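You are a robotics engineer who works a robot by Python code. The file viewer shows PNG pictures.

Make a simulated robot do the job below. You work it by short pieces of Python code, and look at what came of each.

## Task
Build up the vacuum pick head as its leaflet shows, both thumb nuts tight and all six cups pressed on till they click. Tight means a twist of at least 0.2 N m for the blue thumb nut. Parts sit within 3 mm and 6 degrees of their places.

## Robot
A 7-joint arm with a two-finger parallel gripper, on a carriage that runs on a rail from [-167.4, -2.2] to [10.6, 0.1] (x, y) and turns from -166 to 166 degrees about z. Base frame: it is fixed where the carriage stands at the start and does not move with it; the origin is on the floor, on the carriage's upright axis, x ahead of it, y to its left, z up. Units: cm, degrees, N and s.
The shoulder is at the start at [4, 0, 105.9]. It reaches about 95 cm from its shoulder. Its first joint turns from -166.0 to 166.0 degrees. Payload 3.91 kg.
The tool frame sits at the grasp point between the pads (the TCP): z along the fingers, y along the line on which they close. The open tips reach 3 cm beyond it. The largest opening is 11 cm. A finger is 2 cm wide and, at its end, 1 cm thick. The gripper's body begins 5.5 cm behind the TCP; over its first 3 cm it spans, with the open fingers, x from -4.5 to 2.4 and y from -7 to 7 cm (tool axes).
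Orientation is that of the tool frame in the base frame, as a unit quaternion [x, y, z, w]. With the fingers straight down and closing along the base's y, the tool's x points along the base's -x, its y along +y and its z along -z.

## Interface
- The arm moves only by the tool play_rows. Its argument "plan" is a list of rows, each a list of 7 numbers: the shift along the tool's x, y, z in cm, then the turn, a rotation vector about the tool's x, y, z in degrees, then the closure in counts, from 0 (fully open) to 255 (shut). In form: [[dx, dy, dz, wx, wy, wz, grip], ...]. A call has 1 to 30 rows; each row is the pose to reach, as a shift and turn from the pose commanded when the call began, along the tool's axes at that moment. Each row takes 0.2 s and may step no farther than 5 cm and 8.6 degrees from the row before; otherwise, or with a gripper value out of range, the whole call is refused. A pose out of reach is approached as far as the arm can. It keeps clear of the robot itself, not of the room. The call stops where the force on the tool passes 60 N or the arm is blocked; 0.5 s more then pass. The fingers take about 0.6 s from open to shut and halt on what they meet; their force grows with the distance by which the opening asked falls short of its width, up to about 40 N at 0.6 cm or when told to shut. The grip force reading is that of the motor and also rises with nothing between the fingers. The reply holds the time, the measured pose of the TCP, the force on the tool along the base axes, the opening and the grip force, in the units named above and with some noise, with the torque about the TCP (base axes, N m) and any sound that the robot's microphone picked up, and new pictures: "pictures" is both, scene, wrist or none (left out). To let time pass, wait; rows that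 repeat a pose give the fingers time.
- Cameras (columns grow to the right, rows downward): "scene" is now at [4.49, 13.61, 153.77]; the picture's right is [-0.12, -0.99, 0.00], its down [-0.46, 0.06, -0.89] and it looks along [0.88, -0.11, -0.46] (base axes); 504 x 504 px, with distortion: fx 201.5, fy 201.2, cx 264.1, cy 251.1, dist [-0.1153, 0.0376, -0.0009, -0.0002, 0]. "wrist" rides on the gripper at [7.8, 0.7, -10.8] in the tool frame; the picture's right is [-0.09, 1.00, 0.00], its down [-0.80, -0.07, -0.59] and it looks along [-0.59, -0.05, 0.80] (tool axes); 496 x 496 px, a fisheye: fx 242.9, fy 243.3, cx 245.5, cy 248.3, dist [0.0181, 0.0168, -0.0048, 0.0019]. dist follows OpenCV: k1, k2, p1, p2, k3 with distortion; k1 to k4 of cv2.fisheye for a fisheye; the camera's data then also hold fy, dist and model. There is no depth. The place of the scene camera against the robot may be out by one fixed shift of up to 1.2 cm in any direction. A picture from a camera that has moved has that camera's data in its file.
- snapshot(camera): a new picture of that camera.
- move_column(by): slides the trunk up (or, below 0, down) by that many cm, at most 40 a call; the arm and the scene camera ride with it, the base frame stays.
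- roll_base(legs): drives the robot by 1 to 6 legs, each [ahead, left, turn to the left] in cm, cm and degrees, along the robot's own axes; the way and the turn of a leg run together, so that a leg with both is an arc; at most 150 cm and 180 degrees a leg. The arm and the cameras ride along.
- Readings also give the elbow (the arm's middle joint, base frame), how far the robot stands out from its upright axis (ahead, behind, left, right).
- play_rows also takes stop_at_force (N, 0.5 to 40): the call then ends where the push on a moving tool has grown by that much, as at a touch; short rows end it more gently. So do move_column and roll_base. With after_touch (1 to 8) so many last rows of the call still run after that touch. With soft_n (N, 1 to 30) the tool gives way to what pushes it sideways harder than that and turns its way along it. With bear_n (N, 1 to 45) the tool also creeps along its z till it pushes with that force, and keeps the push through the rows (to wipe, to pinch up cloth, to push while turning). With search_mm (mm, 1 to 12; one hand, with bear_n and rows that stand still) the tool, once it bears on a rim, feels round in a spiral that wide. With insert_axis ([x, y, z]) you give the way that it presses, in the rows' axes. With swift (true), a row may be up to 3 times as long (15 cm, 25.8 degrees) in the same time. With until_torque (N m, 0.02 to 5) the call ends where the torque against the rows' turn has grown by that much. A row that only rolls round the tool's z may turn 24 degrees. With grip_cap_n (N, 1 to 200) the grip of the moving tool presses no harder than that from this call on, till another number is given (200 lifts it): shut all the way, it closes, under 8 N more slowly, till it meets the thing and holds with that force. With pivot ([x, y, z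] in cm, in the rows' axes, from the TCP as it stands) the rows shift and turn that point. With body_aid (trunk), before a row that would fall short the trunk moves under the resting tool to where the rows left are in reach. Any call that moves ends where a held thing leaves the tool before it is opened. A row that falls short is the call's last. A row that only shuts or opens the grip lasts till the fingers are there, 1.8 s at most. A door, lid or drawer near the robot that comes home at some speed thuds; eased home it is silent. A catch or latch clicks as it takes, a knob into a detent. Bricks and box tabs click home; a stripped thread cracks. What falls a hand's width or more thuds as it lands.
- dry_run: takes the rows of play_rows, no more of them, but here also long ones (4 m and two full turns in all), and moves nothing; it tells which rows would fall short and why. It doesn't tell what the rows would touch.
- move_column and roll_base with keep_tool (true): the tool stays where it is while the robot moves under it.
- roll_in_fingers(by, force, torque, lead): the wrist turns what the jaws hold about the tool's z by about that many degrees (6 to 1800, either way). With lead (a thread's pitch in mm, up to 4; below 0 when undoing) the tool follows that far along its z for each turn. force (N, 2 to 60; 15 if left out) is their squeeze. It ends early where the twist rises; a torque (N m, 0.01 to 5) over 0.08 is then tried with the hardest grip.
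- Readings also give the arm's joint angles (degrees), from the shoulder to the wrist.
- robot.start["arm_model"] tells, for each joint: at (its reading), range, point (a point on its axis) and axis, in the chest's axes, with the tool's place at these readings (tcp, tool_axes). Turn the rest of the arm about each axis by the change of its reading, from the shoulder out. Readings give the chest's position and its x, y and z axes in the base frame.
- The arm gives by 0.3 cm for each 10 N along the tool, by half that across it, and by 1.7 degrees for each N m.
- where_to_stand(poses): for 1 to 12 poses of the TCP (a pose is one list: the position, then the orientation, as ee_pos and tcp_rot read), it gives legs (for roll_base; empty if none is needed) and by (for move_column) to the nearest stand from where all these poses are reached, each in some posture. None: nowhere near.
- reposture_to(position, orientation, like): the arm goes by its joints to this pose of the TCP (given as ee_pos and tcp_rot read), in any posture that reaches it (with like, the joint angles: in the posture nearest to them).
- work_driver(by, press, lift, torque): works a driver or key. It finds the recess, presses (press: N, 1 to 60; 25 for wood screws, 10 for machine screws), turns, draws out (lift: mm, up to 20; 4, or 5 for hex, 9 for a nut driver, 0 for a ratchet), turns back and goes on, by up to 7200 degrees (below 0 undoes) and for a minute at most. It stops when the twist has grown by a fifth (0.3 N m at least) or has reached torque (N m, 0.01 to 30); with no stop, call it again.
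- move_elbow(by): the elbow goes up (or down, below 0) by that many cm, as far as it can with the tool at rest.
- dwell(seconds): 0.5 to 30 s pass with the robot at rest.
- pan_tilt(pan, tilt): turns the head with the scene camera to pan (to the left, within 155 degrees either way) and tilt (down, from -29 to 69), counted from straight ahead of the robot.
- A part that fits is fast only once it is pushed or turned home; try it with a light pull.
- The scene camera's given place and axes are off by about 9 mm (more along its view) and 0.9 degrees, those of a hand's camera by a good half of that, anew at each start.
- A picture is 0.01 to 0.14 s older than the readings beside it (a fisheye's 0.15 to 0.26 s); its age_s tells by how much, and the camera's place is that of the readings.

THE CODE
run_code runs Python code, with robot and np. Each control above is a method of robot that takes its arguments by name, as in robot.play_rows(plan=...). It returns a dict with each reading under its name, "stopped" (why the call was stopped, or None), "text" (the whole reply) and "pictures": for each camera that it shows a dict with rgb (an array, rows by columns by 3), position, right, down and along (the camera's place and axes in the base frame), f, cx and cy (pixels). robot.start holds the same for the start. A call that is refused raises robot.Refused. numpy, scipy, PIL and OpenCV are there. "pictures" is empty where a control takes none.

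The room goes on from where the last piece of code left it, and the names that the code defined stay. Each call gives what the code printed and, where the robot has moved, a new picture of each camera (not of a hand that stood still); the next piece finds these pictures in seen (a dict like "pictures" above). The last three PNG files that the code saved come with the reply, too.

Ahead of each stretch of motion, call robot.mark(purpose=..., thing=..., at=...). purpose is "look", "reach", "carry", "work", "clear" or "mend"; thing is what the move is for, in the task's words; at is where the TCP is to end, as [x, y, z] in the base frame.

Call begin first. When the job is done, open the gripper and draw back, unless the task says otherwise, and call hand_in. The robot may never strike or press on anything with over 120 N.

Request:
begin()

```text
The code runs in /workdir/runs/start0.
time_s: 0.0
ee_pos: [33.37, -30.72, 121.29]
tcp_rot: [0.0, 1.0, 0.0, 0.0]
wrist_force: [0.1, 0.2, 0.6]
ft_torque: [0.02, -0.03, 0.01]
opening: 11.0
finger_force: 0.0
joint angles: [58.6, 4.1, 13.2, 94.9, -0.9, 81.1, -45.3]
elbow: [8.12, -4.78, 143.5]
trunk travel left (down, up): [-50.4, 8.6]
robot x, y, heading: [-0.17, -0.13, -0.0]
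stands out: [38.9, 188.6, 24.3, 37.7]
chest position: [-0.01, -0.02, 105.89]
chest axes: [[1.0, 0.0, 0.0], [0.0, 1.0, 0.0], [0.0, 0.0, 1.0]]
head pan, tilt: [-7.0, 27.6]
at 0 s; pictures: scene, wrist
```

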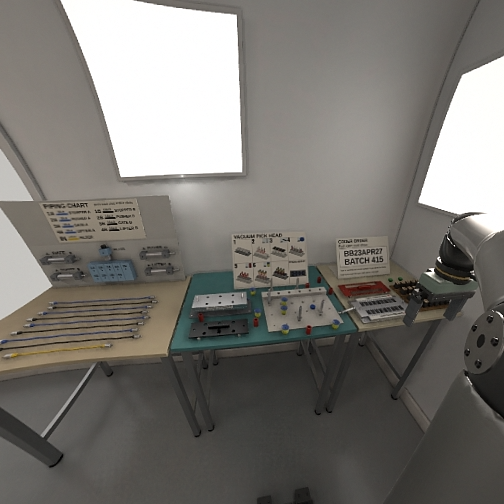

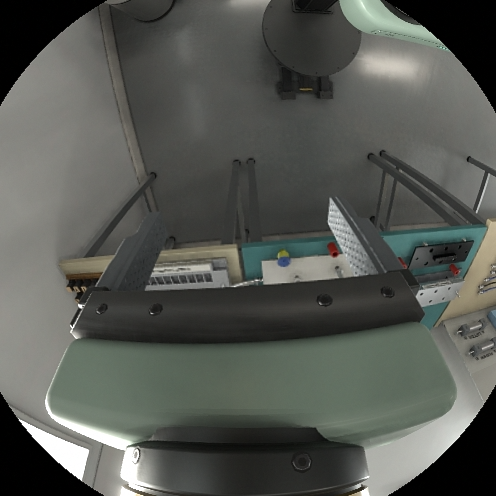

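```python
from PIL import Image
import cv2, json
print(robot.start.keys())
for k,v in robot.start.items():
    if k not in('pictures','text'): print(k,v)
p=robot.start['pictures']
for c in p: print(c,{k:v for k,v in p[c].items() if k!='rgb'})
im=Image.fromarray(p['scene']['rgb'])
im.crop((170,220,370,360)).resize((1400,980),Image.LANCZOS).save('a.png')
print([m for m in dir(robot) if not m.startswith('_')])
```

```text
dict_keys(['stopped', 'text', 'time_s', 'ee_pos', 'tcp_rot', 'wrist_force', 'ft_torque', 'opening', 'finger_force', 'joint angles', 'elbow', 'trunk travel left (down, up)', 'robot x, y, heading', 'stands out', 'chest position', 'chest axes', 'head pan, tilt', 'pictures', 'arm_model'])
stopped None
time_s 0.0
ee_pos [33.37, -30.72, 121.29]
tcp_rot [0.0, 1.0, 0.0, 0.0]
wrist_force [0.1, 0.2, 0.6]
ft_torque [0.02, -0.03, 0.01]
opening 11.0
finger_force 0.0
joint angles [58.6, 4.1, 13.2, 94.9, -0.9, 81.1, -45.3]
elbow [8.12, -4.78, 143.5]
trunk travel left (down, up) [-50.4, 8.6]
robot x, y, heading [-0.17, -0.13, -0.0]
stands out [38.9, 188.6, 24.3, 37.7]
chest position [-0.01, -0.02, 105.89]
chest axes [[1.0, 0.0, 0.0], [0.0, 1.0, 0.0], [0.0, 0.0, 1.0]]
head pan, tilt [-7.0, 27.6]
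arm_model {'at': [58.56, 4.07, 13.17, 94.93, -0.94, 81.11, -45.27], 'range': [[-164.0, 164.0], [-84.0, 118.0], [-147.0, 147.0], [2.0, 147.0], [-164.0, 164.0], [-115.0, 115.0], [-172.0, 172.0]], 'point': [[4.0, 0.0, -16.0], [4.0, 0.0, 0.0], [4.42, -0.69, 11.37], [8.06, -4.98, 37.64], [16.43, -13.53, 39.6], [33.45, -30.71, 35.81], [33.45, -30.71, 28.81]], 'axis': [[0.0, 0.0, -1.0], [0.8532, 0.5216, 0.0], [0.037, -0.0606, 0.9975], [0.7122, 0.7018, 0.0162], [0.6952, -0.7019, -0.1547], [0.7105, 0.7037, 0.0], [0.0, 0.0, -1.0]], 'slides': [False, False, False, False, False, False, False], 'tcp': [33.45, -30.71, 15.31], 'tool_axes': [[-1.0, 0.0, 0.0], [0.0, 1.0, 0.0], [0.0, 0.0, -1.0]]}
scene {'position': array([  4.49,  13.61, 153.77]), 'right': array([-0.1227, -0.9924,  0.    ]), 'down': array([-0.4593,  0.0568, -0.8865]), 'along': array([ 0.8798, -0.1088, -0.4628]), 'f': 201.5, 'cx': 264.1, 'cy': 251.1, 'fy': 201.2, 'dist': array([-0.1153,  0.0376, -0.0009, -0.0002,  0.    ]), 'model': 'radial', 'age_s': 0.038}
wrist {'position': array([ 25.73, -29.99, 132.1 ]), 'right': array([ 8.800e-02,  9.961e-01, -5.000e-04]), 'down': array([ 0.8007, -0.0705,  0.5949]), 'along': array([ 0.5926, -0.0527, -0.8038]), 'f': 242.9, 'cx': 245.5, 'cy': 248.3, 'fy': 243.3, 'dist': array([ 0.0181,  0.0168, -0.0048,  0.0019]), 'model': 'fisheye', 'age_s': 0.209}
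['Refused', 'start']
at 0 s; pictures: a.png
```

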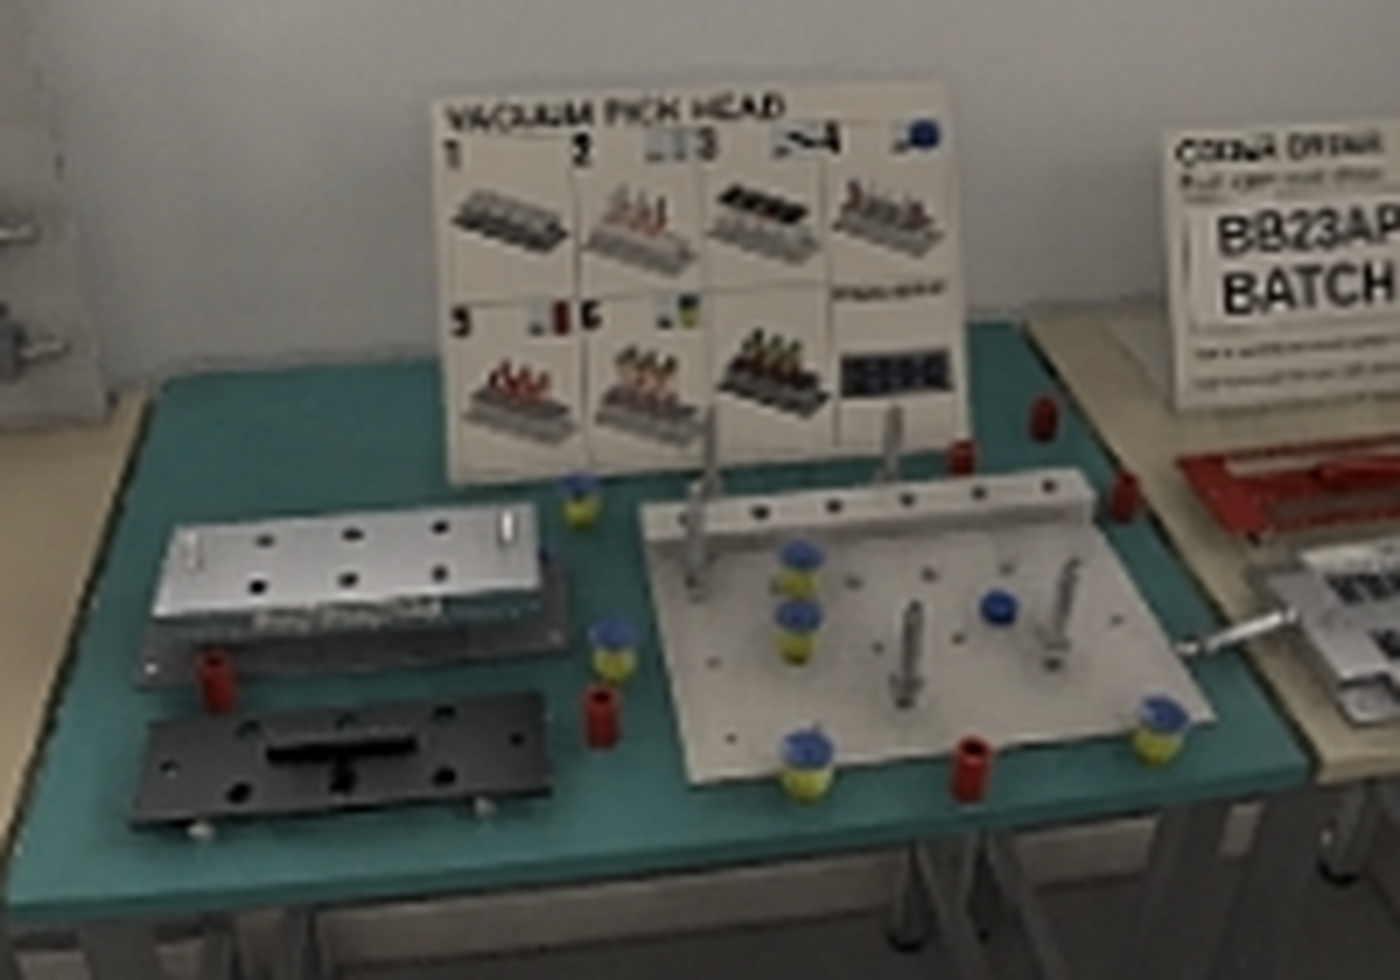

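```python
from scipy.spatial.transform import Rotation as Rot
from PIL import ImageDraw
np.set_printoptions(precision=3,suppress=True,linewidth=160)
def camR(c): 
    R=np.array([c['right'],c['down'],c['along']],float).T
    u,s,vt=np.linalg.svd(R); return u@vt
def K(c): return np.array([[c['f'],0,c['cx']],[0,c['fy'],c['cy']],[0,0,1.]])
def rays(c,uv):
    uv=np.array(uv,float).reshape(-1,1,2)
    if c['model']=='fisheye':
        x=(uv[:,0,0]-c['cx'])/c['f']; y=(uv[:,0,1]-c['cy'])/c['fy']
        rd=np.hypot(x,y); th=rd.copy(); k=c['dist']
        for i in range(15):
            f=th*(1+k[0]*th**2+k[1]*th**4+k[2]*th**6+k[3]*th**8)-rd
            d=1+3*k[0]*th**2+5*k[1]*th**4+7*k[2]*th**6+9*k[3]*th**8
            th-=f/d
        s=np.sin(th)/np.maximum(rd,1e-9)
        d=np.stack([x*s,y*s,np.cos(th)],1)
    else:
        n=cv2.undistortPointsIter(uv,K(c),np.array(c['dist']),None,None,(cv2.TERM_CRITERIA_COUNT,50,0))[:,0]
        d=np.c_[n,np.ones(len(n))]; d/=np.linalg.norm(d,axis=1)[:,None]
    return d@camR(c).T
def proj(c,P):
    P=np.array(P,float).reshape(-1,3); q=(P-c['position'])@camR(c); k=c['dist']
    if c['model']=='fisheye':
        r=np.hypot(q[:,0],q[:,1]); th=np.arctan2(r,q[:,2])
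        rd=th*(1+k[0]*th**2+k[1]*th**4+k[2]*th**6+k[3]*th**8)
        x=q[:,0]/np.maximum(r,1e-9)*rd; y=q[:,1]/np.maximum(r,1e-9)*rd
    else:
        a=q[:,0]/q[:,2]; b=q[:,1]/q[:,2]; r2=a*a+b*b
        m=1+k[0]*r2+k[1]*r2**2+k[4]*r2**3
        x=a*m+2*k[2]*a*b+k[3]*(r2+2*a*a); y=b*m+k[2]*(r2+2*b*b)+2*k[3]*a*b
    return np.stack([x*c['f']+c['cx'],y*c['fy']+c['cy']],1)
def onz(c,uv,z):
    d=rays(c,uv); t=(z-c['position'][2])/d[:,2]; return c['position']+d*t[:,None]
def tri(obs):
    A=np.zeros((3,3));b=np.zeros(3)
    for c,uv in obs:
        d=rays(c,uv)[0]; M=np.eye(3)-np.outer(d,d); A+=M; b+=M@c['position']
    P=np.linalg.solve(A,b)
    return P,[np.round(proj(c,P)[0]-uv,1) for c,uv in obs]
def crop(c,box,s,name,grid=True):
    rgb=c['rgb'] if isinstance(c,dict) else c
    im=Image.fromarray(np.clip(rgb,0,255).astype(np.uint8)).crop(box); im=im.resize((im.width*s,im.height*s),Image.BICUBIC)
    if grid:
        d=ImageDraw.Draw(im); st=10 if s>=5 else 20
        for x in range((box[0]//st+1)*st,box[2],st):
            X=(x-box[0]+.5)*s; d.line([X,0,X,8],fill=(255,255,0)); d.text((X+2,8),str(x),fill=(255,255,0))
        for y in range((box[1]//st+1)*st,box[3],st):
            Y=(y-box[1]+.5)*s; d.line([0,Y,8,Y],fill=(255,255,0)); d.text((10,Y-4),str(y),fill=(255,255,0))
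    im.save(name)
def snap(cam,n=1):
    L=[]
    for i in range(n):
        r=robot.snapshot(camera=cam)
        c=r['pictures'][cam] if 'pictures' in r else r
        L.append(c)
    c=dict(L[-1]); c['rgb']=np.mean([l['rgb'].astype(float) for l in L],0).round().astype(np.uint8)
    c['position']=np.mean([l['position'] for l in L],0)
    for k in('right','down','along'): c[k]=np.mean([l[k] for l in L],0)
    return c
r=robot.snapshot(camera='scene'); print({k:v for k,v in r.items() if k!='pictures'})
S0=snap('scene',6); W0=snap('wrist',6)
crop(S0,(170,220,370,360),7,'a.png'); crop(W0,(230,220,496,350),5,'b.png')
```

```text
{'stopped': None, 'text': 'taken', 'taken': ''}
at 0 s; pictures: a.png, b.png
```

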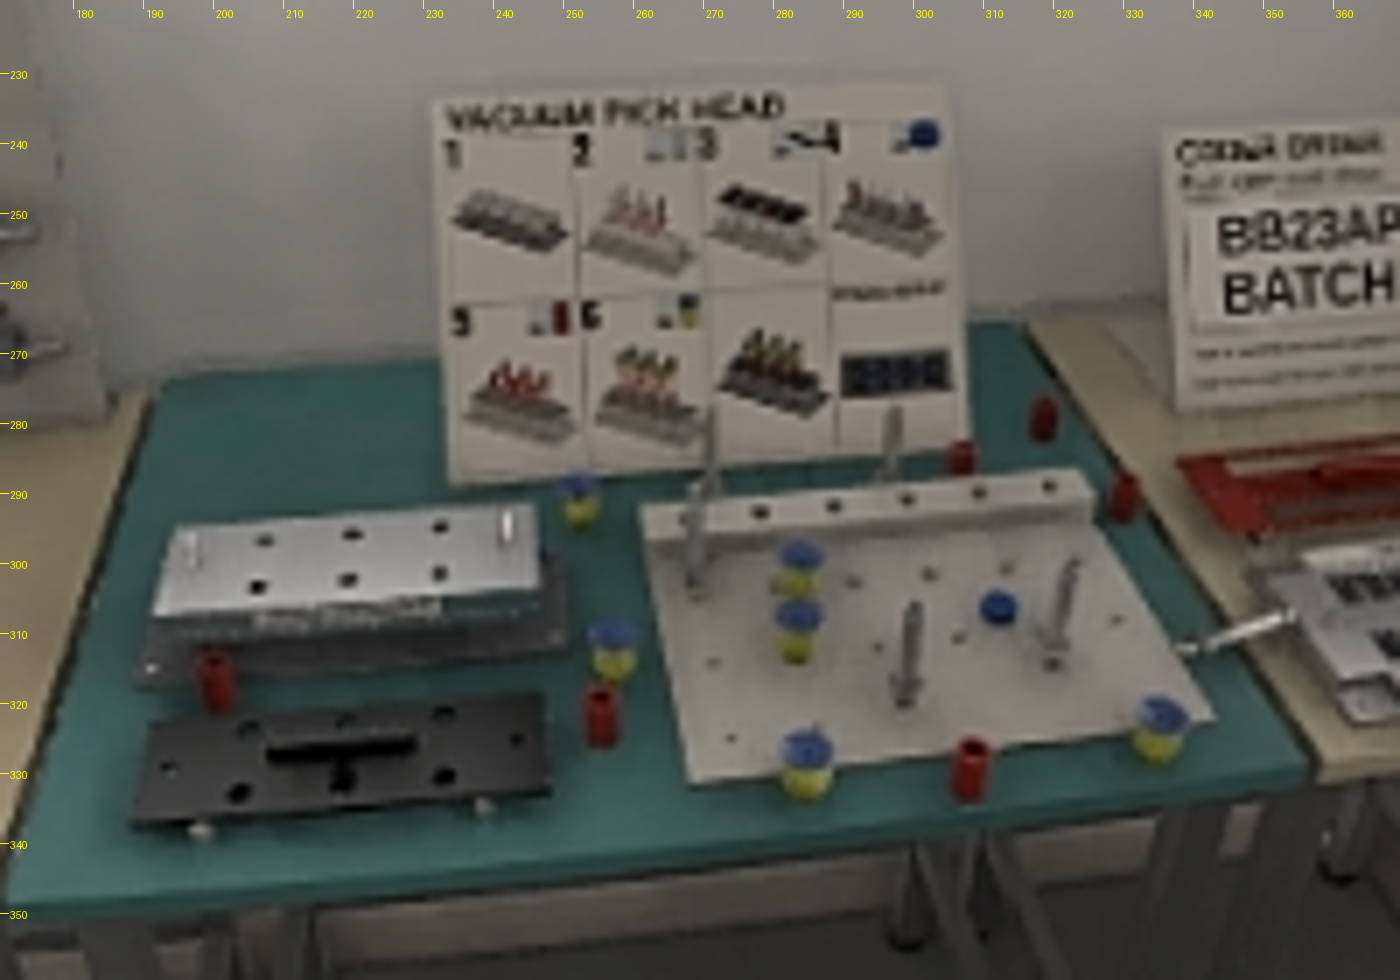

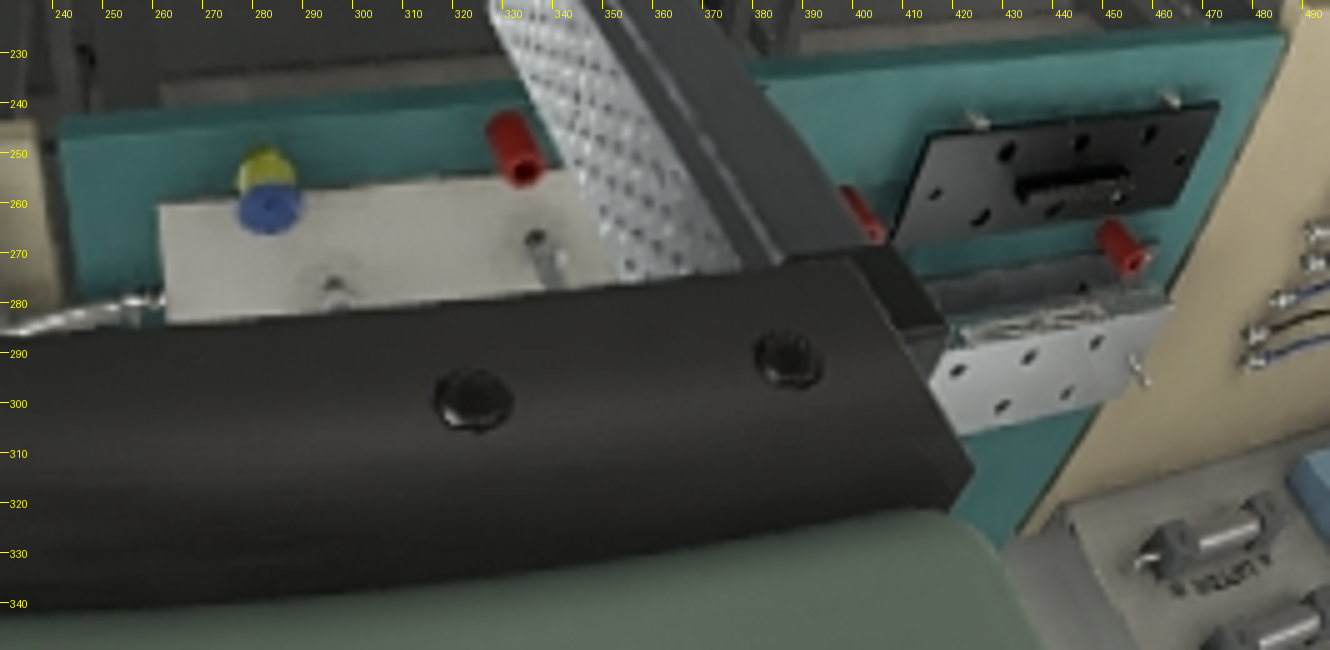

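```python
pairs={'mat corner':((343,321.5),(261.5,260.5)),'red top':((308.3,326),(334.5,253.5)),'cup top':((335.5,321.3),(283.3,260.7)),
'plate hole R':((243.3,325),(416.8,258.2)),'plate hole L':((193.7,329.3),(465.8,251.5)),'manif hole':((232.5,301),(421.3,293.7)),'manif hole3':((206.5,303),(448.8,288.2)),
'table corner':((356,327.5),(242,246.5))}
for k,(a,b) in pairs.items(): print(k,tri([(S0,a),(W0,b)]))
```

```text
mat corner (array([ 63.45 , -29.441,  85.299]), [array([-0.4, -1.6]), array([-0.3, -2.8])])
red top (array([ 60.867, -11.951,  88.053]), [array([-0.3, -1.4]), array([-0.3, -2.4])])
cup top (array([ 61.56 , -24.392,  88.255]), [array([-0.3, -1.6]), array([-0.3, -2.9])])
plate hole R (array([66.081, 15.022, 86.818]), [array([-0.1, -1.4]), array([-0.2, -2.1])])
plate hole L (array([65.681, 35.94 , 86.89 ]), [array([-0. , -1.4]), array([-0.2, -1.8])])
manif hole (array([77.423, 19.371, 90.77 ]), [array([ 0. , -1.2]), array([-0.1, -1.8])])
manif hole3 (array([77.217, 31.309, 90.816]), [array([ 0. , -1.1]), array([-0.1, -1.6])])
table corner (array([ 59.47 , -33.915,  84.664]), [array([-0.4, -1.1]), array([-0.3, -2.1])])
at 0 s; pictures: none, as the robot has not moved
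```

```python
pts={'leafL':(234,288.5),'leafR':(308,283),'tblBL':(193,274),'tblBR':(316,265.5),'tblFL':(171,349),'tblFR':(356,327.5),
'r1':(200.5,320),'r2':(255,325),'r3':(308,332.5),'r4':(306.5,288),'r5':(318.3,281.3),'r6':(329.5,293),
'c1':(252.5,293.5),'c2':(257.5,315),'c3':(283.7,304),'c4':(283.5,312.5),'c5':(284.7,332),'c6':(334.5,326.5),'n1':(312,307.5),'n2':(248,301),
's1':(269,304),'s2':(298.7,319.5),'s3':(320,314),'s4':(339,312.5)}
for k,v in pts.items(): print(k,onz(S0,v,85)[0])
for v in [(207.3,296.7),(219.8,295.7),(232.5,294.7),(206.5,303),(219.3,302.2),(232.5,301)]: print(onz(S0,v,90.8)[0])
for v in [(231,233),(305,231)]: print(rays(S0,v))
print(robot.where_to_stand(poses=[[83,31,95,0,1,0,0],[61,-24,87,0,1,0,0],[66,25,88,0,1,0,0]]))
```

```text
leafL [93.331 19.199 85.   ]
leafR [ 93.129 -22.54   85.   ]
tblBL [110.381  44.446  85.   ]
tblBR [110.84  -33.708  85.   ]
tblFL [57.32  43.788 85.   ]
tblFR [ 58.57  -33.527  85.   ]
r1 [71.823 34.247 85.   ]
r2 [66.33   9.968 85.   ]
r3 [ 59.278 -11.801  85.   ]
r4 [ 88.801 -20.293  85.   ]
r5 [ 93.887 -28.999  85.   ]
r6 [ 82.881 -31.257  85.   ]
c1 [87.925  9.458 85.   ]
c2 [72.178  8.311 85.   ]
c3 [77.949 -5.222 85.   ]
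c4 [72.243 -3.938 85.   ]
c5 [60.92  -2.117 85.   ]
c6 [ 60.663 -24.328  85.   ]
n1 [ 73.626 -18.34   85.   ]
n2 [82.328 12.139 85.   ]
s1 [78.88   1.975 85.   ]
s2 [66.992 -9.853 85.   ]
s3 [ 68.881 -20.667  85.   ]
s4 [ 68.423 -30.016  85.   ]
[80.891 31.392 90.8  ]
[81.011 25.473 90.8  ]
[81.095 19.421 90.8  ]
[76.448 31.241 90.8  ]
[76.397 25.406 90.8  ]
[76.571 19.372 90.8  ]
[[ 0.925  0.049 -0.376]]
[[ 0.878 -0.309 -0.364]]
{'stopped': None, 'text': 'legs: None\nby: None', 'legs': None, 'by': None, 'pictures': {}}
at 0 s; pictures: scene, wrist
```

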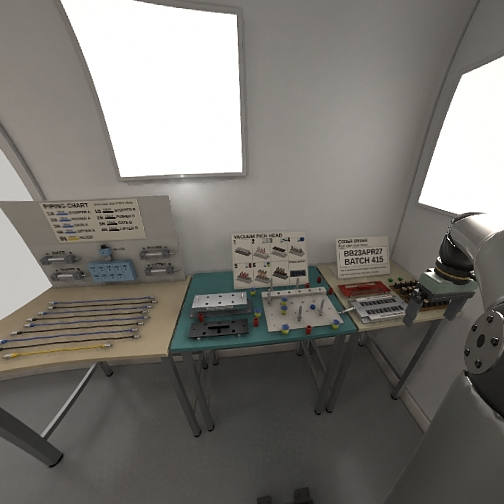

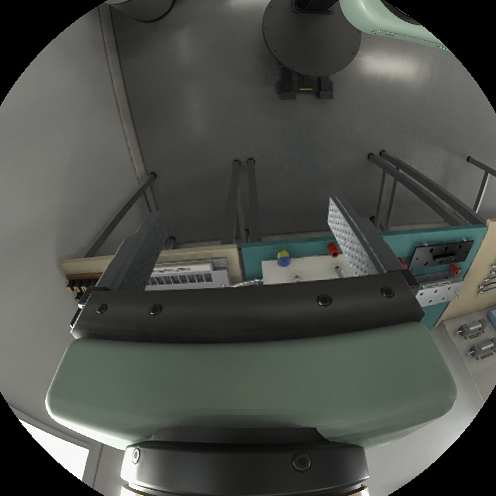

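```python
AM=robot.start['arm_model']
AT=np.array(AM['at']);PT=np.array(AM['point']);AX=np.array(AM['axis']);AX/=np.linalg.norm(AX,axis=1)[:,None];RG=np.array(AM['range'])
def fk(q,chest=(0,0,105.9),head=0,all=False):
    R=np.eye(3);t=np.zeros(3);pts=[]
    for i in range(7):
        pts.append(R@PT[i]+t)
        Ri=Rot.from_rotvec(AX[i]*np.radians(q[i]-AT[i])).as_matrix()
        t=R@(PT[i]-Ri@PT[i])+t; R=R@Ri
    p=R@np.array(AM['tcp'])+t; Rt=R@np.array(AM['tool_axes']).T
    H=Rot.from_euler('z',head,degrees=True).as_matrix()
    if all: return H@p+chest,H@Rt,[H@x+chest for x in pts]
    return H@p+chest,H@Rt
for q4 in (2,10,20,30,40):
    q=AT.copy();q[3]=q4; a=fk(q,all=True)[2]; print(q4,np.linalg.norm(a[5]-a[1]))
print(fk(np.zeros(7),all=True))
for P in ([81,31,95],[80,31,95],[79,31,95],[78,36,95],[77,36,95],[76,36,95],[88,9,88],[86,9,88],[84,9,88]):
    print(P,robot.where_to_stand(poses=[P+[0,1,0,0]])['text'].replace('\n',' '))
```

```text
2 74.11407100423375
10 74.37091242783154
20 74.18282772962704
30 73.43057617461243
40 72.11989562514502
(array([  4.   ,  -0.   , 200.393]), array([[ 1.,  0., -0.],
       [-0.,  1., -0.],
       [ 0.,  0.,  1.]]), [array([ 4. ,  0. , 89.9]), array([  4. ,   0. , 105.9]), array([  3.999,  -0.002, 117.299]), array([  7.78 ,   0.005, 143.897]), array([  3.994,  -0.003, 155.415]), array([  4.   ,   0.   , 179.893]), array([  4.   ,   0.   , 186.893])])
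[81, 31, 95] legs: None by: None
[80, 31, 95] legs: None by: None
[79, 31, 95] legs: None by: None
[78, 36, 95] legs: None by: None
[77, 36, 95] legs: None by: None
[76, 36, 95] legs: None by: None
[88, 9, 88] legs: None by: None
[86, 9, 88] legs: None by: None
[84, 9, 88] legs: [[11.0, 0.15, 0.0]] by: 0.0
at 0 s; pictures: scene, wrist
```

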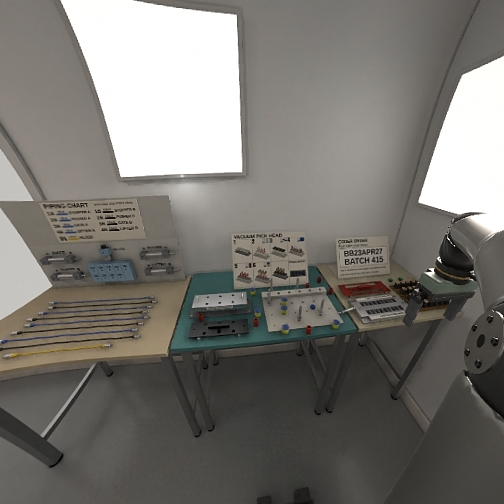

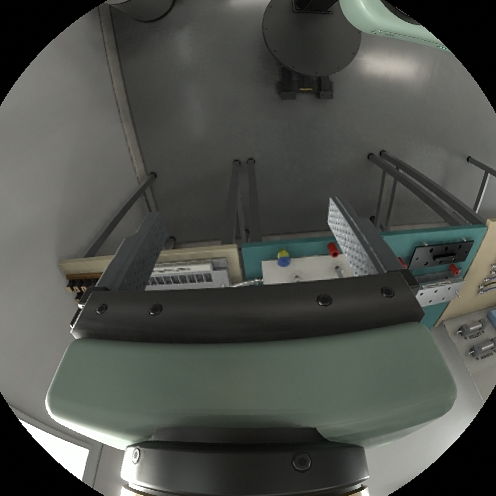

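```python
for i in range(5):
    c=robot.snapshot(camera='wrist')['pictures']['wrist']; print(c['position'],np.round(c['right'],4).tolist(),np.round(c['along'],4).tolist())
print(robot.start['text'])
print(robot.dry_run(plan=[[0,0,1,0,0,0,0]]))
```

```text
[ 25.73 -29.99 132.1 ] [0.088, 0.9961, -0.0005] [0.5926, -0.0527, -0.8038]
[ 25.73 -29.99 132.1 ] [0.088, 0.9961, -0.0005] [0.5926, -0.0527, -0.8038]
[ 25.73 -29.99 132.1 ] [0.088, 0.9961, -0.0005] [0.5926, -0.0527, -0.8038]
[ 25.73 -29.99 132.1 ] [0.088, 0.9961, -0.0005] [0.5926, -0.0527, -0.8038]
[ 25.73 -29.99 132.1 ] [0.088, 0.9961, -0.0005] [0.5926, -0.0527, -0.8038]
time_s: 0.0
ee_pos: [33.37, -30.72, 121.29]
tcp_rot: [0.0, 1.0, 0.0, 0.0]
wrist_force: [0.1, 0.2, 0.6]
ft_torque: [0.02, -0.03, 0.01]
opening: 11.0
finger_force: 0.0
joint angles: [58.6, 4.1, 13.2, 94.9, -0.9, 81.1, -45.3]
elbow: [8.12, -4.78, 143.5]
trunk travel left (down, up): [-50.4, 8.6]
robot x, y, heading: [-0.17, -0.13, -0.0]
stands out: [38.9, 188.6, 24.3, 37.7]
chest position: [-0.01, -0.02, 105.89]
chest axes: [[1.0, 0.0, 0.0], [0.0, 1.0, 0.0], [0.0, 0.0, 1.0]]
head pan, tilt: [-7.0, 27.6]
{'stopped': None, 'text': 'every row is in reach', 'every row is in reach': '', 'pictures': {}}
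at 0 s; pictures: scene, wrist
```

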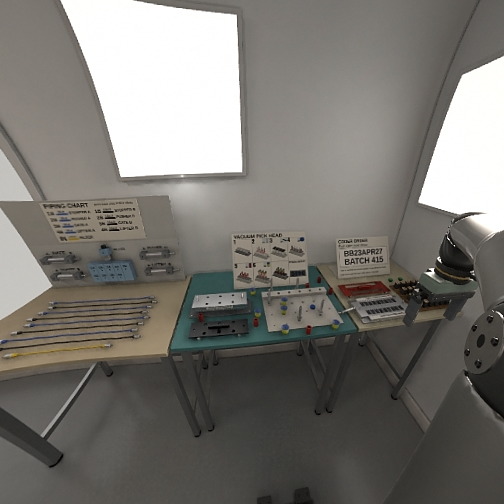

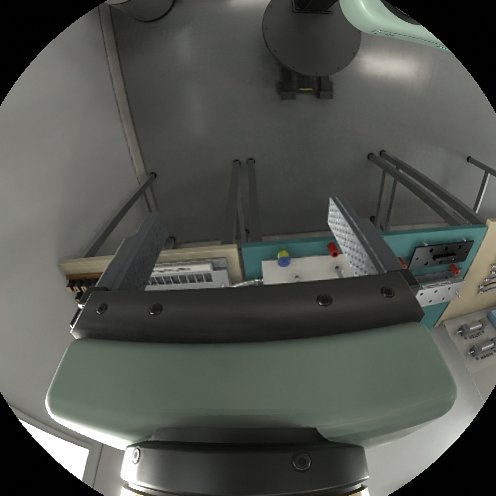

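```python
LOG=[]
def show(r):
    print('t',r.get('time_s'),'stop',r.get('stopped'),'pos',r.get('ee_pos'),'rot',r.get('tcp_rot'),'F',r.get('wrist_force'),'T',r.get('ft_torque'),'open',r.get('opening'),'ff',r.get('finger_force'),'q',r.get('joint angles'))
    known={'stopped','text','time_s','ee_pos','tcp_rot','wrist_force','ft_torque','opening','finger_force','joint angles','elbow','trunk travel left (down, up)','robot x, y, heading','stands out','chest position','chest axes','head pan, tilt','pictures'}
    ex={k:v for k,v in r.items() if k not in known}
    if ex: print('   ',ex)
robot.mark(purpose='reach',thing='vacuum pick head bench',at=[52.5,-17.3,121.3])
r=robot.roll_base(legs=[[10.9,0.15,0],[0,0,20]]); print(r['text'])
S1=snap('scene',6);W1=snap('wrist',4)
crop(S1,(220,220,460,380),6,'a.png')
```

```text
time_s: 2.4
ee_pos: [52.85, -17.41, 121.12]
tcp_rot: [-0.173, 0.985, 0.0, 0.0]
wrist_force: [0.3, -0.6, 0.6]
ft_torque: [0.01, -0.02, 0.0]
opening: 11.0
finger_force: 0.0
joint angles: [58.5, 4.1, 13.2, 94.9, -1.0, 81.1, -45.3]
elbow: [19.8, -1.64, 143.56]
trunk travel left (down, up): [-50.4, 8.6]
robot x, y, heading: [11.04, 0.35, 19.8]
stands out: [39.0, 192.2, 76.6, 37.7]
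chest position: [10.99, 0.13, 105.81]
chest axes: [[0.94, 0.3413, 0.0], [-0.3413, 0.94, 0.0], [0.0, 0.0001, 1.0]]
head pan, tilt: [-7.0, 27.6]
at 2 s; pictures: scene, wrist, a.png
```

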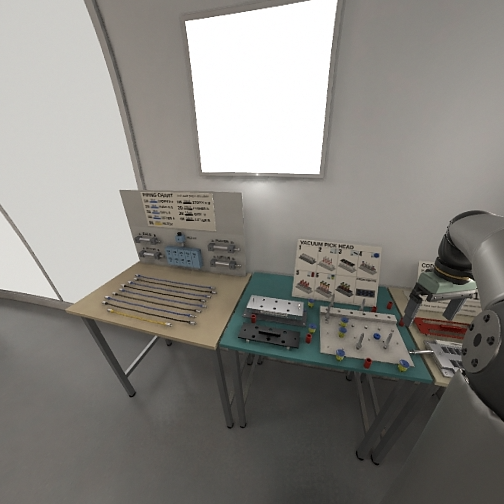

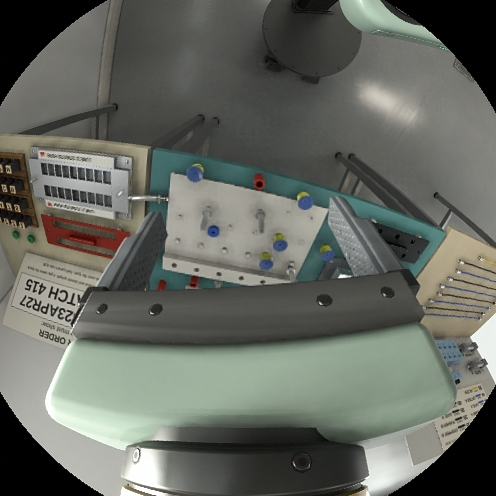

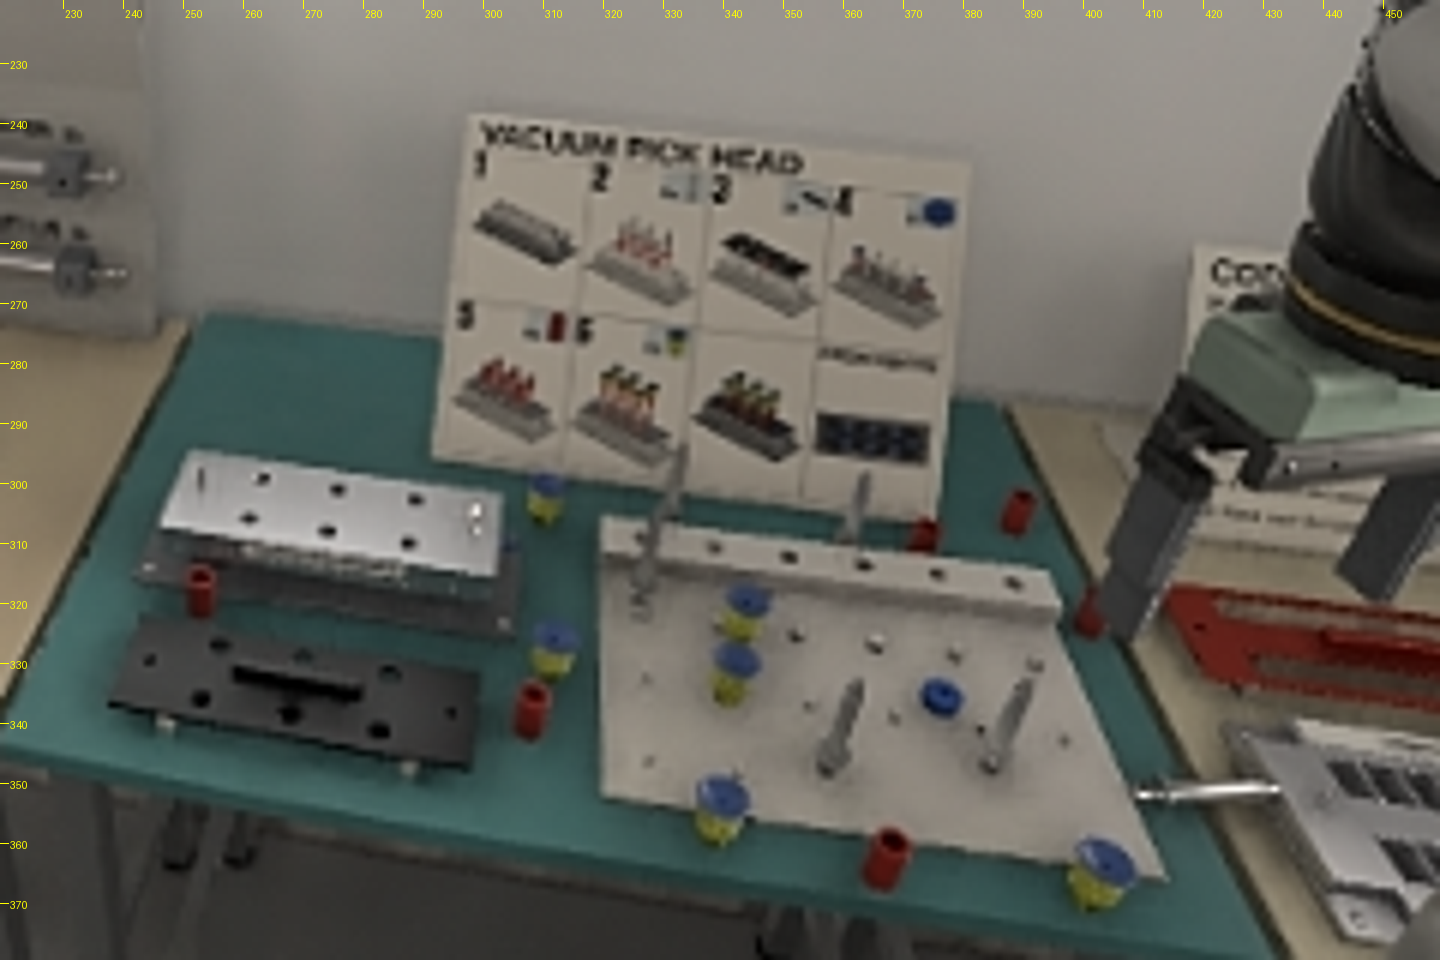

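```python
crop(W1,(110,140,350,300),6,'a.png')
```

```text
at 2 s; pictures: a.png
```

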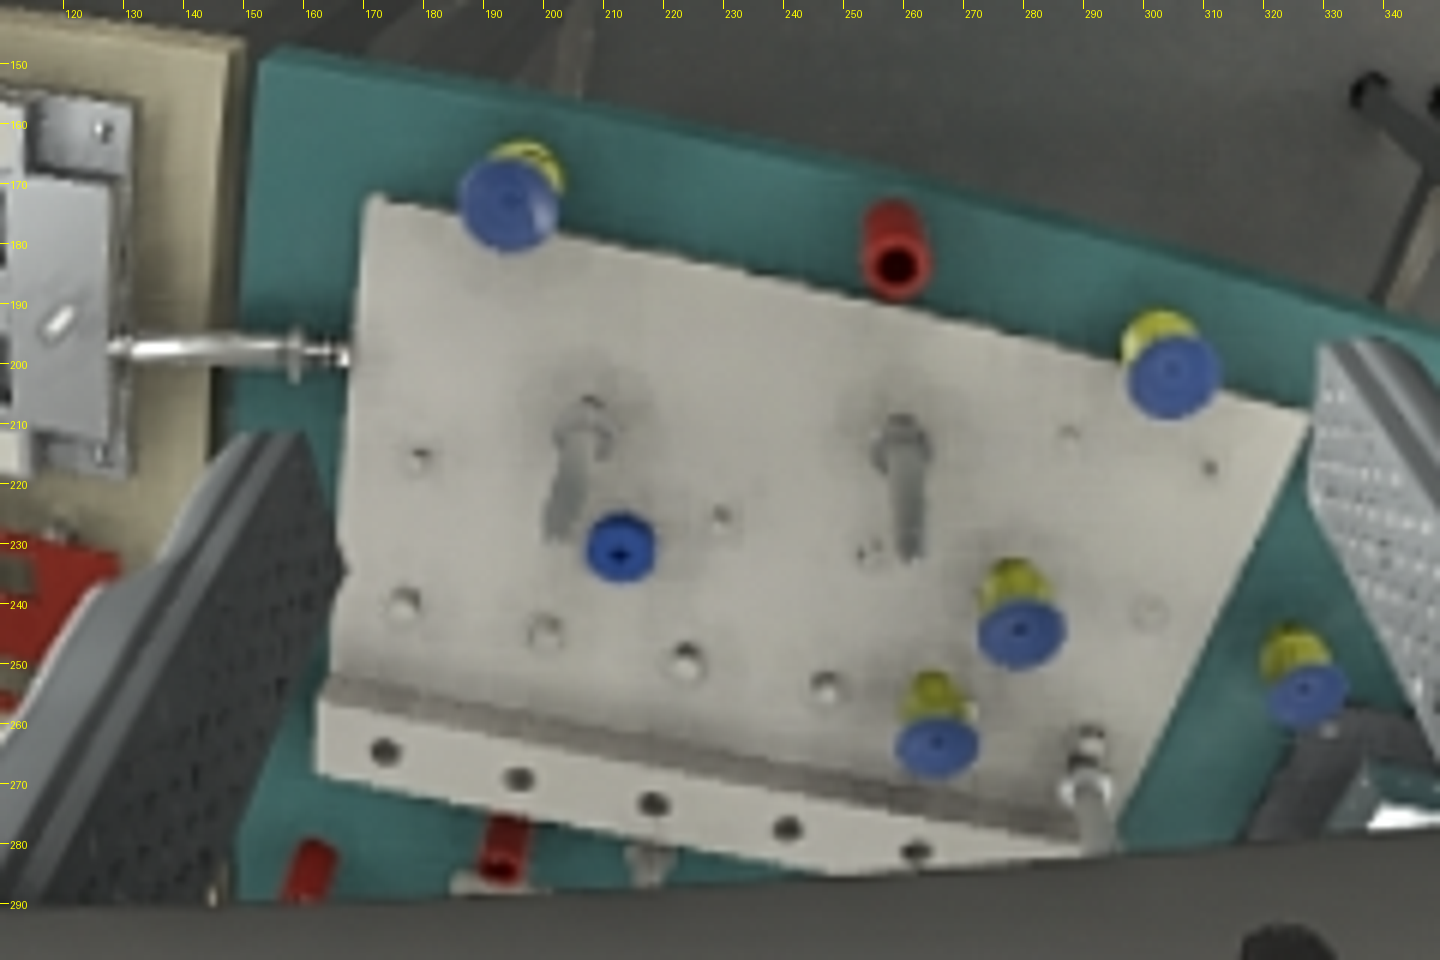

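```python
from scipy.spatial.transform import Slerp
R0=np.diag([-1.,1,-1])
def TR(yaw=0,tilt=0,roll=0):
    return (Rot.from_euler('z',yaw,degrees=True)*Rot.from_euler('y',-tilt,degrees=True)*Rot.from_euler('x',roll,degrees=True)).as_matrix()@R0
MR=R0.T@camR(W0); MP=np.array([7.75,0.72,-10.83])
def tool_of(c):
    R=camR(c)@MR.T; return np.array(c['position'])-R@MP,R
def cur():
    return tool_of(robot.snapshot(camera='wrist')['pictures']['wrist'])
def ypr(R):
    e=Rot.from_matrix(R@R0.T).as_euler('ZYX',degrees=True); return np.array([e[0],-e[1],e[2]])
GRIP=[0]
def g_of(w): return float(np.clip(255*(1-w/11.),0,255))
def make_rows(wps,start,vmax=3.5,wmax=6.5,blend=3.0,ease=True,g0=None):
    # wps: list of (p,R,grip or None)
    p0,Rs=start; g=GRIP[0] if g0 is None else g0
    P=[np.array(p0,float)];RR=[Rs];G=[g]
    for w in wps:
        P.append(np.array(w[0],float));RR.append(RR[-1] if w[1] is None else w[1]);G.append(G[-1] if len(w)<3 or w[2] is None else w[2])
    L=[max(np.linalg.norm(P[i+1]-P[i])/vmax,np.degrees(Rot.from_matrix(RR[i].T@RR[i+1]).magnitude())/wmax,1e-3) for i in range(len(P)-1)]
    S=np.r_[0,np.cumsum(L)]; T=S[-1]
    sl=Slerp(S,Rot.from_matrix(np.array(RR))); P=np.array(P)
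    def pos(s):
        for i in range(1,len(P)-1):
            b=min(blend/vmax,L[i-1]/2,L[i]/2)
            if b>0 and abs(s-S[i])<b:
                u=(s-S[i]+b)/(2*b); A=P[i]-(P[i]-P[i-1])*b/L[i-1]; B=P[i]+(P[i+1]-P[i])*b/L[i]
                return (1-u)**2*A+2*u*(1-u)*P[i]+u*u*B
        return np.array([np.interp(s,S,P[:,k]) for k in range(3)])
    if ease:
        n=max(2,int(np.ceil(T+1.6))); v=np.ones(n); 
        if n>=5: v[0]=.45;v[1]=.85;v[-1]=.35;v[-2]=.75
        elif n>=3: v[0]=.6;v[-1]=.5
    else:
        n=max(1,int(np.ceil(T-1e-6))); v=np.ones(n)
    ss=np.minimum(np.cumsum(v)/v.sum()*T,T)
    return [(pos(s),sl(s).as_matrix(),float(np.interp(s,S,G))) for s in ss]
def rel(rows,start):
    p0,Rs=start
    return [list(map(float,Rs.T@(p-p0)))+list(map(float,np.degrees(Rot.from_matrix(Rs.T@R).as_rotvec())))+[int(round(g))] for p,R,g in rows]
LAST=[None]
def play(plan,quiet=False,**kw):
    r=robot.play_rows(plan=plan,**kw); GRIP[0]=plan[-1][6]; LAST[0]=r
    c=robot.snapshot(camera='wrist')['pictures']['wrist']; LOG.append((r['ee_pos'],r['tcp_rot'],{k:v for k,v in c.items() if k!='rgb'}))
    if not quiet:
        show(r); p,R=tool_of(c); print('    cam-> p',p,'ypr',ypr(R))
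    return r
def move(wps,dry=False,hold=0,vmax=3.5,wmax=6.5,blend=3.0,ease=True,start=None,**kw):
    st=cur() if start is None else start
    rows=make_rows(wps,st,vmax,wmax,blend,ease); rows+= [rows[-1]]*hold
    if dry:
        sub=rows if len(rows)<=30 else [rows[int(i)] for i in np.linspace(0,len(rows)-1,30)]
        t=robot.dry_run(plan=rel(sub,st))['text']; print(len(rows),'rows:',t); return t
    while rows:
        ch,rows=rows[:30],rows[30:]
        r=play(rel(ch,st),**kw); st=ch[-1][:2]
        if r['stopped']: break
    return r
print(cur(),ypr(cur()[1]))
move([([70,-5,112],TR(8,22)),([89,-1.5,110],TR(0,52))],dry=True)
```

```text
(array([ 53.013, -17.301, 121.21 ]), array([[-0.94, -0.34,  0.  ],
       [-0.34,  0.94, -0.  ],
       [ 0.  , -0.  , -1.  ]])) [19.895 -0.001 -0.007]
14 rows: every row is in reach
at 2 s; pictures: scene, wrist
```

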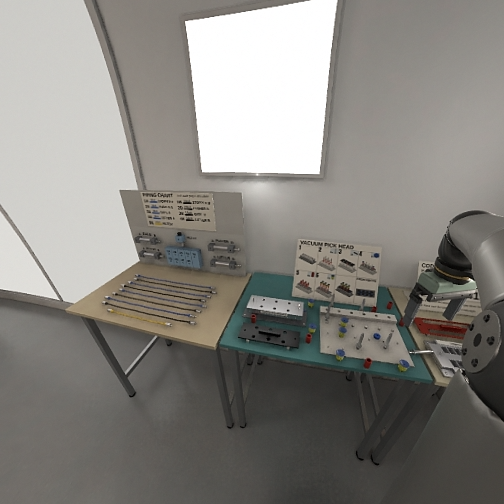

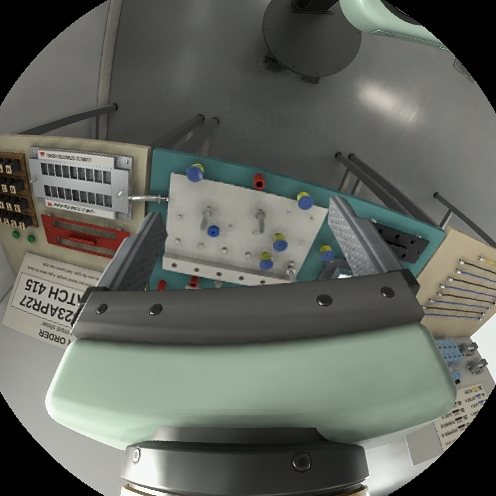

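```python
robot.mark(purpose='look',thing='leaflet',at=[89,-1.5,110])
r=robot.move_column(by=8); show(r); print(r['chest position'])
V={'W0':W0,'W1':W1}
V['W1b']=snap('wrist',3)
r=move([([72,-3,112],TR(6,22))])
V['W2']=snap('wrist',4)
crop(V['W2'],(0,40,496,320),3,'a.png')
```

```text
t 3.9 stop None pos [52.83, -17.39, 129.24] rot [-0.173, 0.985, 0.0, 0.0] F [-0.5, -1.3, -0.3] T [0.0, 0.01, -0.01] open 11.0 ff 0.0 q [58.4, 4.1, 13.0, 95.0, -0.9, 81.0, -45.3]
[10.93, 0.15, 113.84]
t 6.4 stop None pos [72.08, -2.7, 112.08] rot [-0.053, 0.98, 0.012, 0.191] F [-0.5, -0.5, -0.3] T [-0.01, -0.03, 0.0] open 11.0 ff 0.0 q [38.1, 22.6, 15.2, 101.2, -2.4, 35.2, -9.5]
    {"joints allow a turn about the tool's z of": [230.0, -210.0]}
    cam-> p [ 72.11   -2.874 112.121] ypr [ 6.063 22.058  0.177]
at 6 s; pictures: scene, wrist, a.png
```

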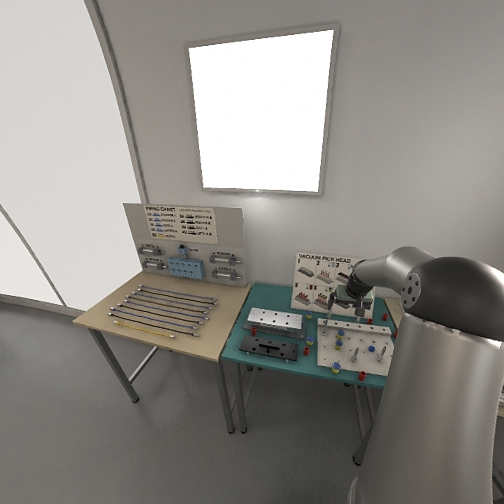

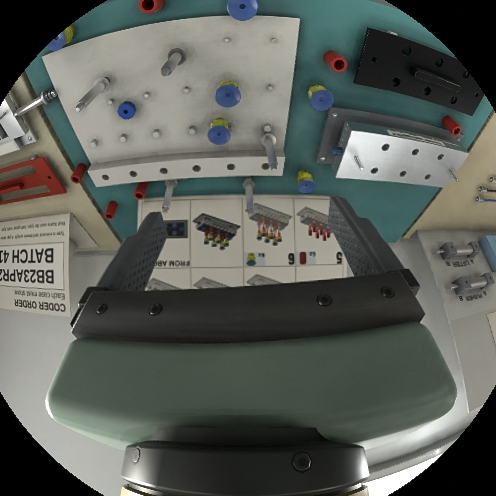

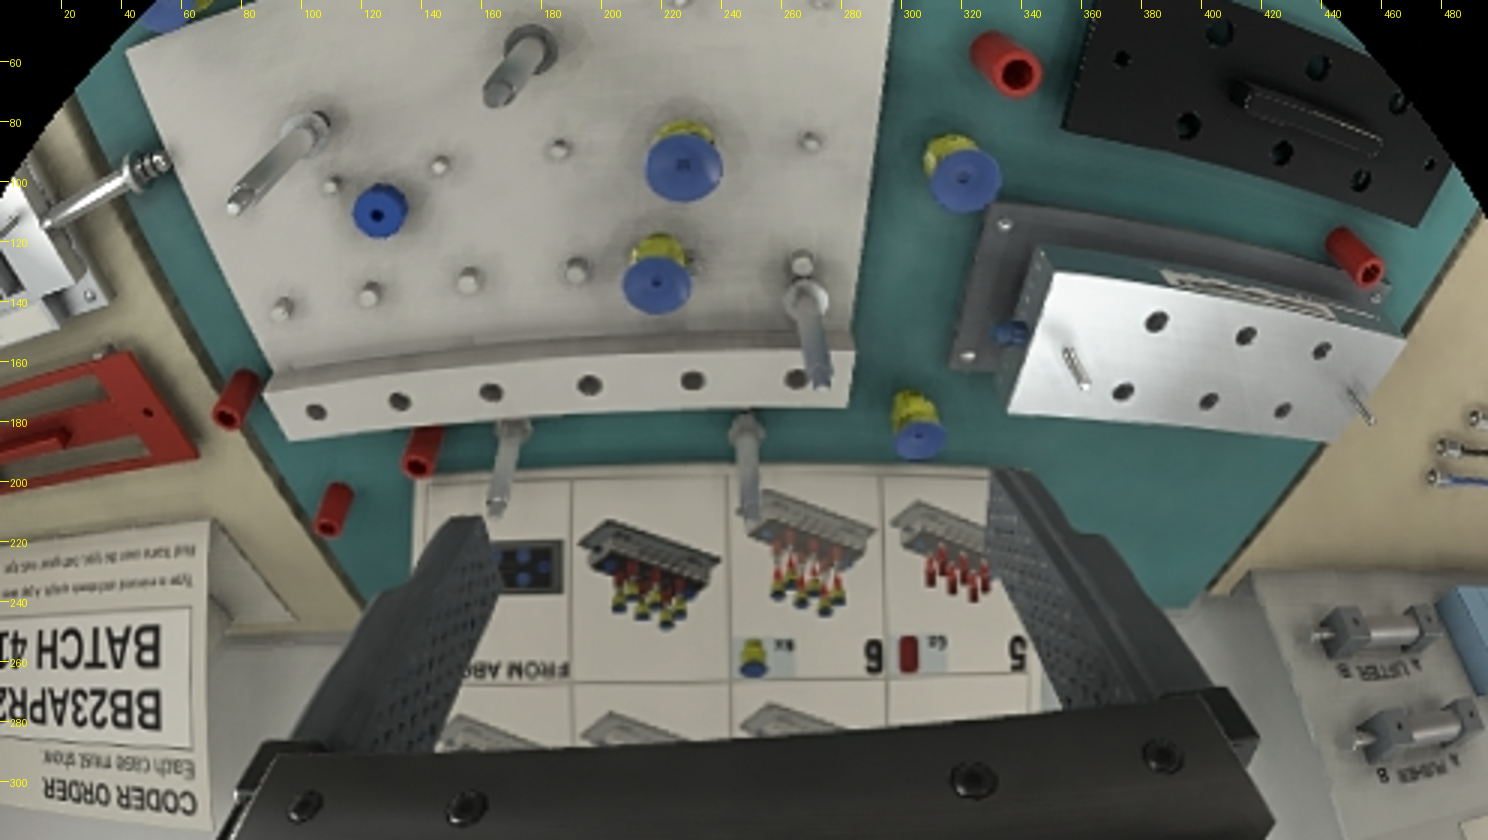

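```python
r=move([([90,-1.5,111],TR(0,50))])
V['W3']=snap('wrist',6)
crop(np.rot90(V['W3']['rgb'],2),(40,190,456,496),4,'a.png',grid=False)
```

```text
t 8.3 stop None pos [89.56, -1.41, 110.94] rot [-0.001, 0.907, -0.002, 0.422] F [-0.2, -0.7, -0.1] T [-0.04, -0.01, -0.03] open 11.0 ff 0.1 q [26.4, 39.6, 5.4, 83.8, -5.1, 6.9, 0.7]
    {"joints allow a turn about the tool's z of": [240.0, -230.0]}
    cam-> p [ 89.474  -1.537 111.049] ypr [ 0.411 49.781 -0.487]
at 8 s; pictures: scene, wrist, a.png
```

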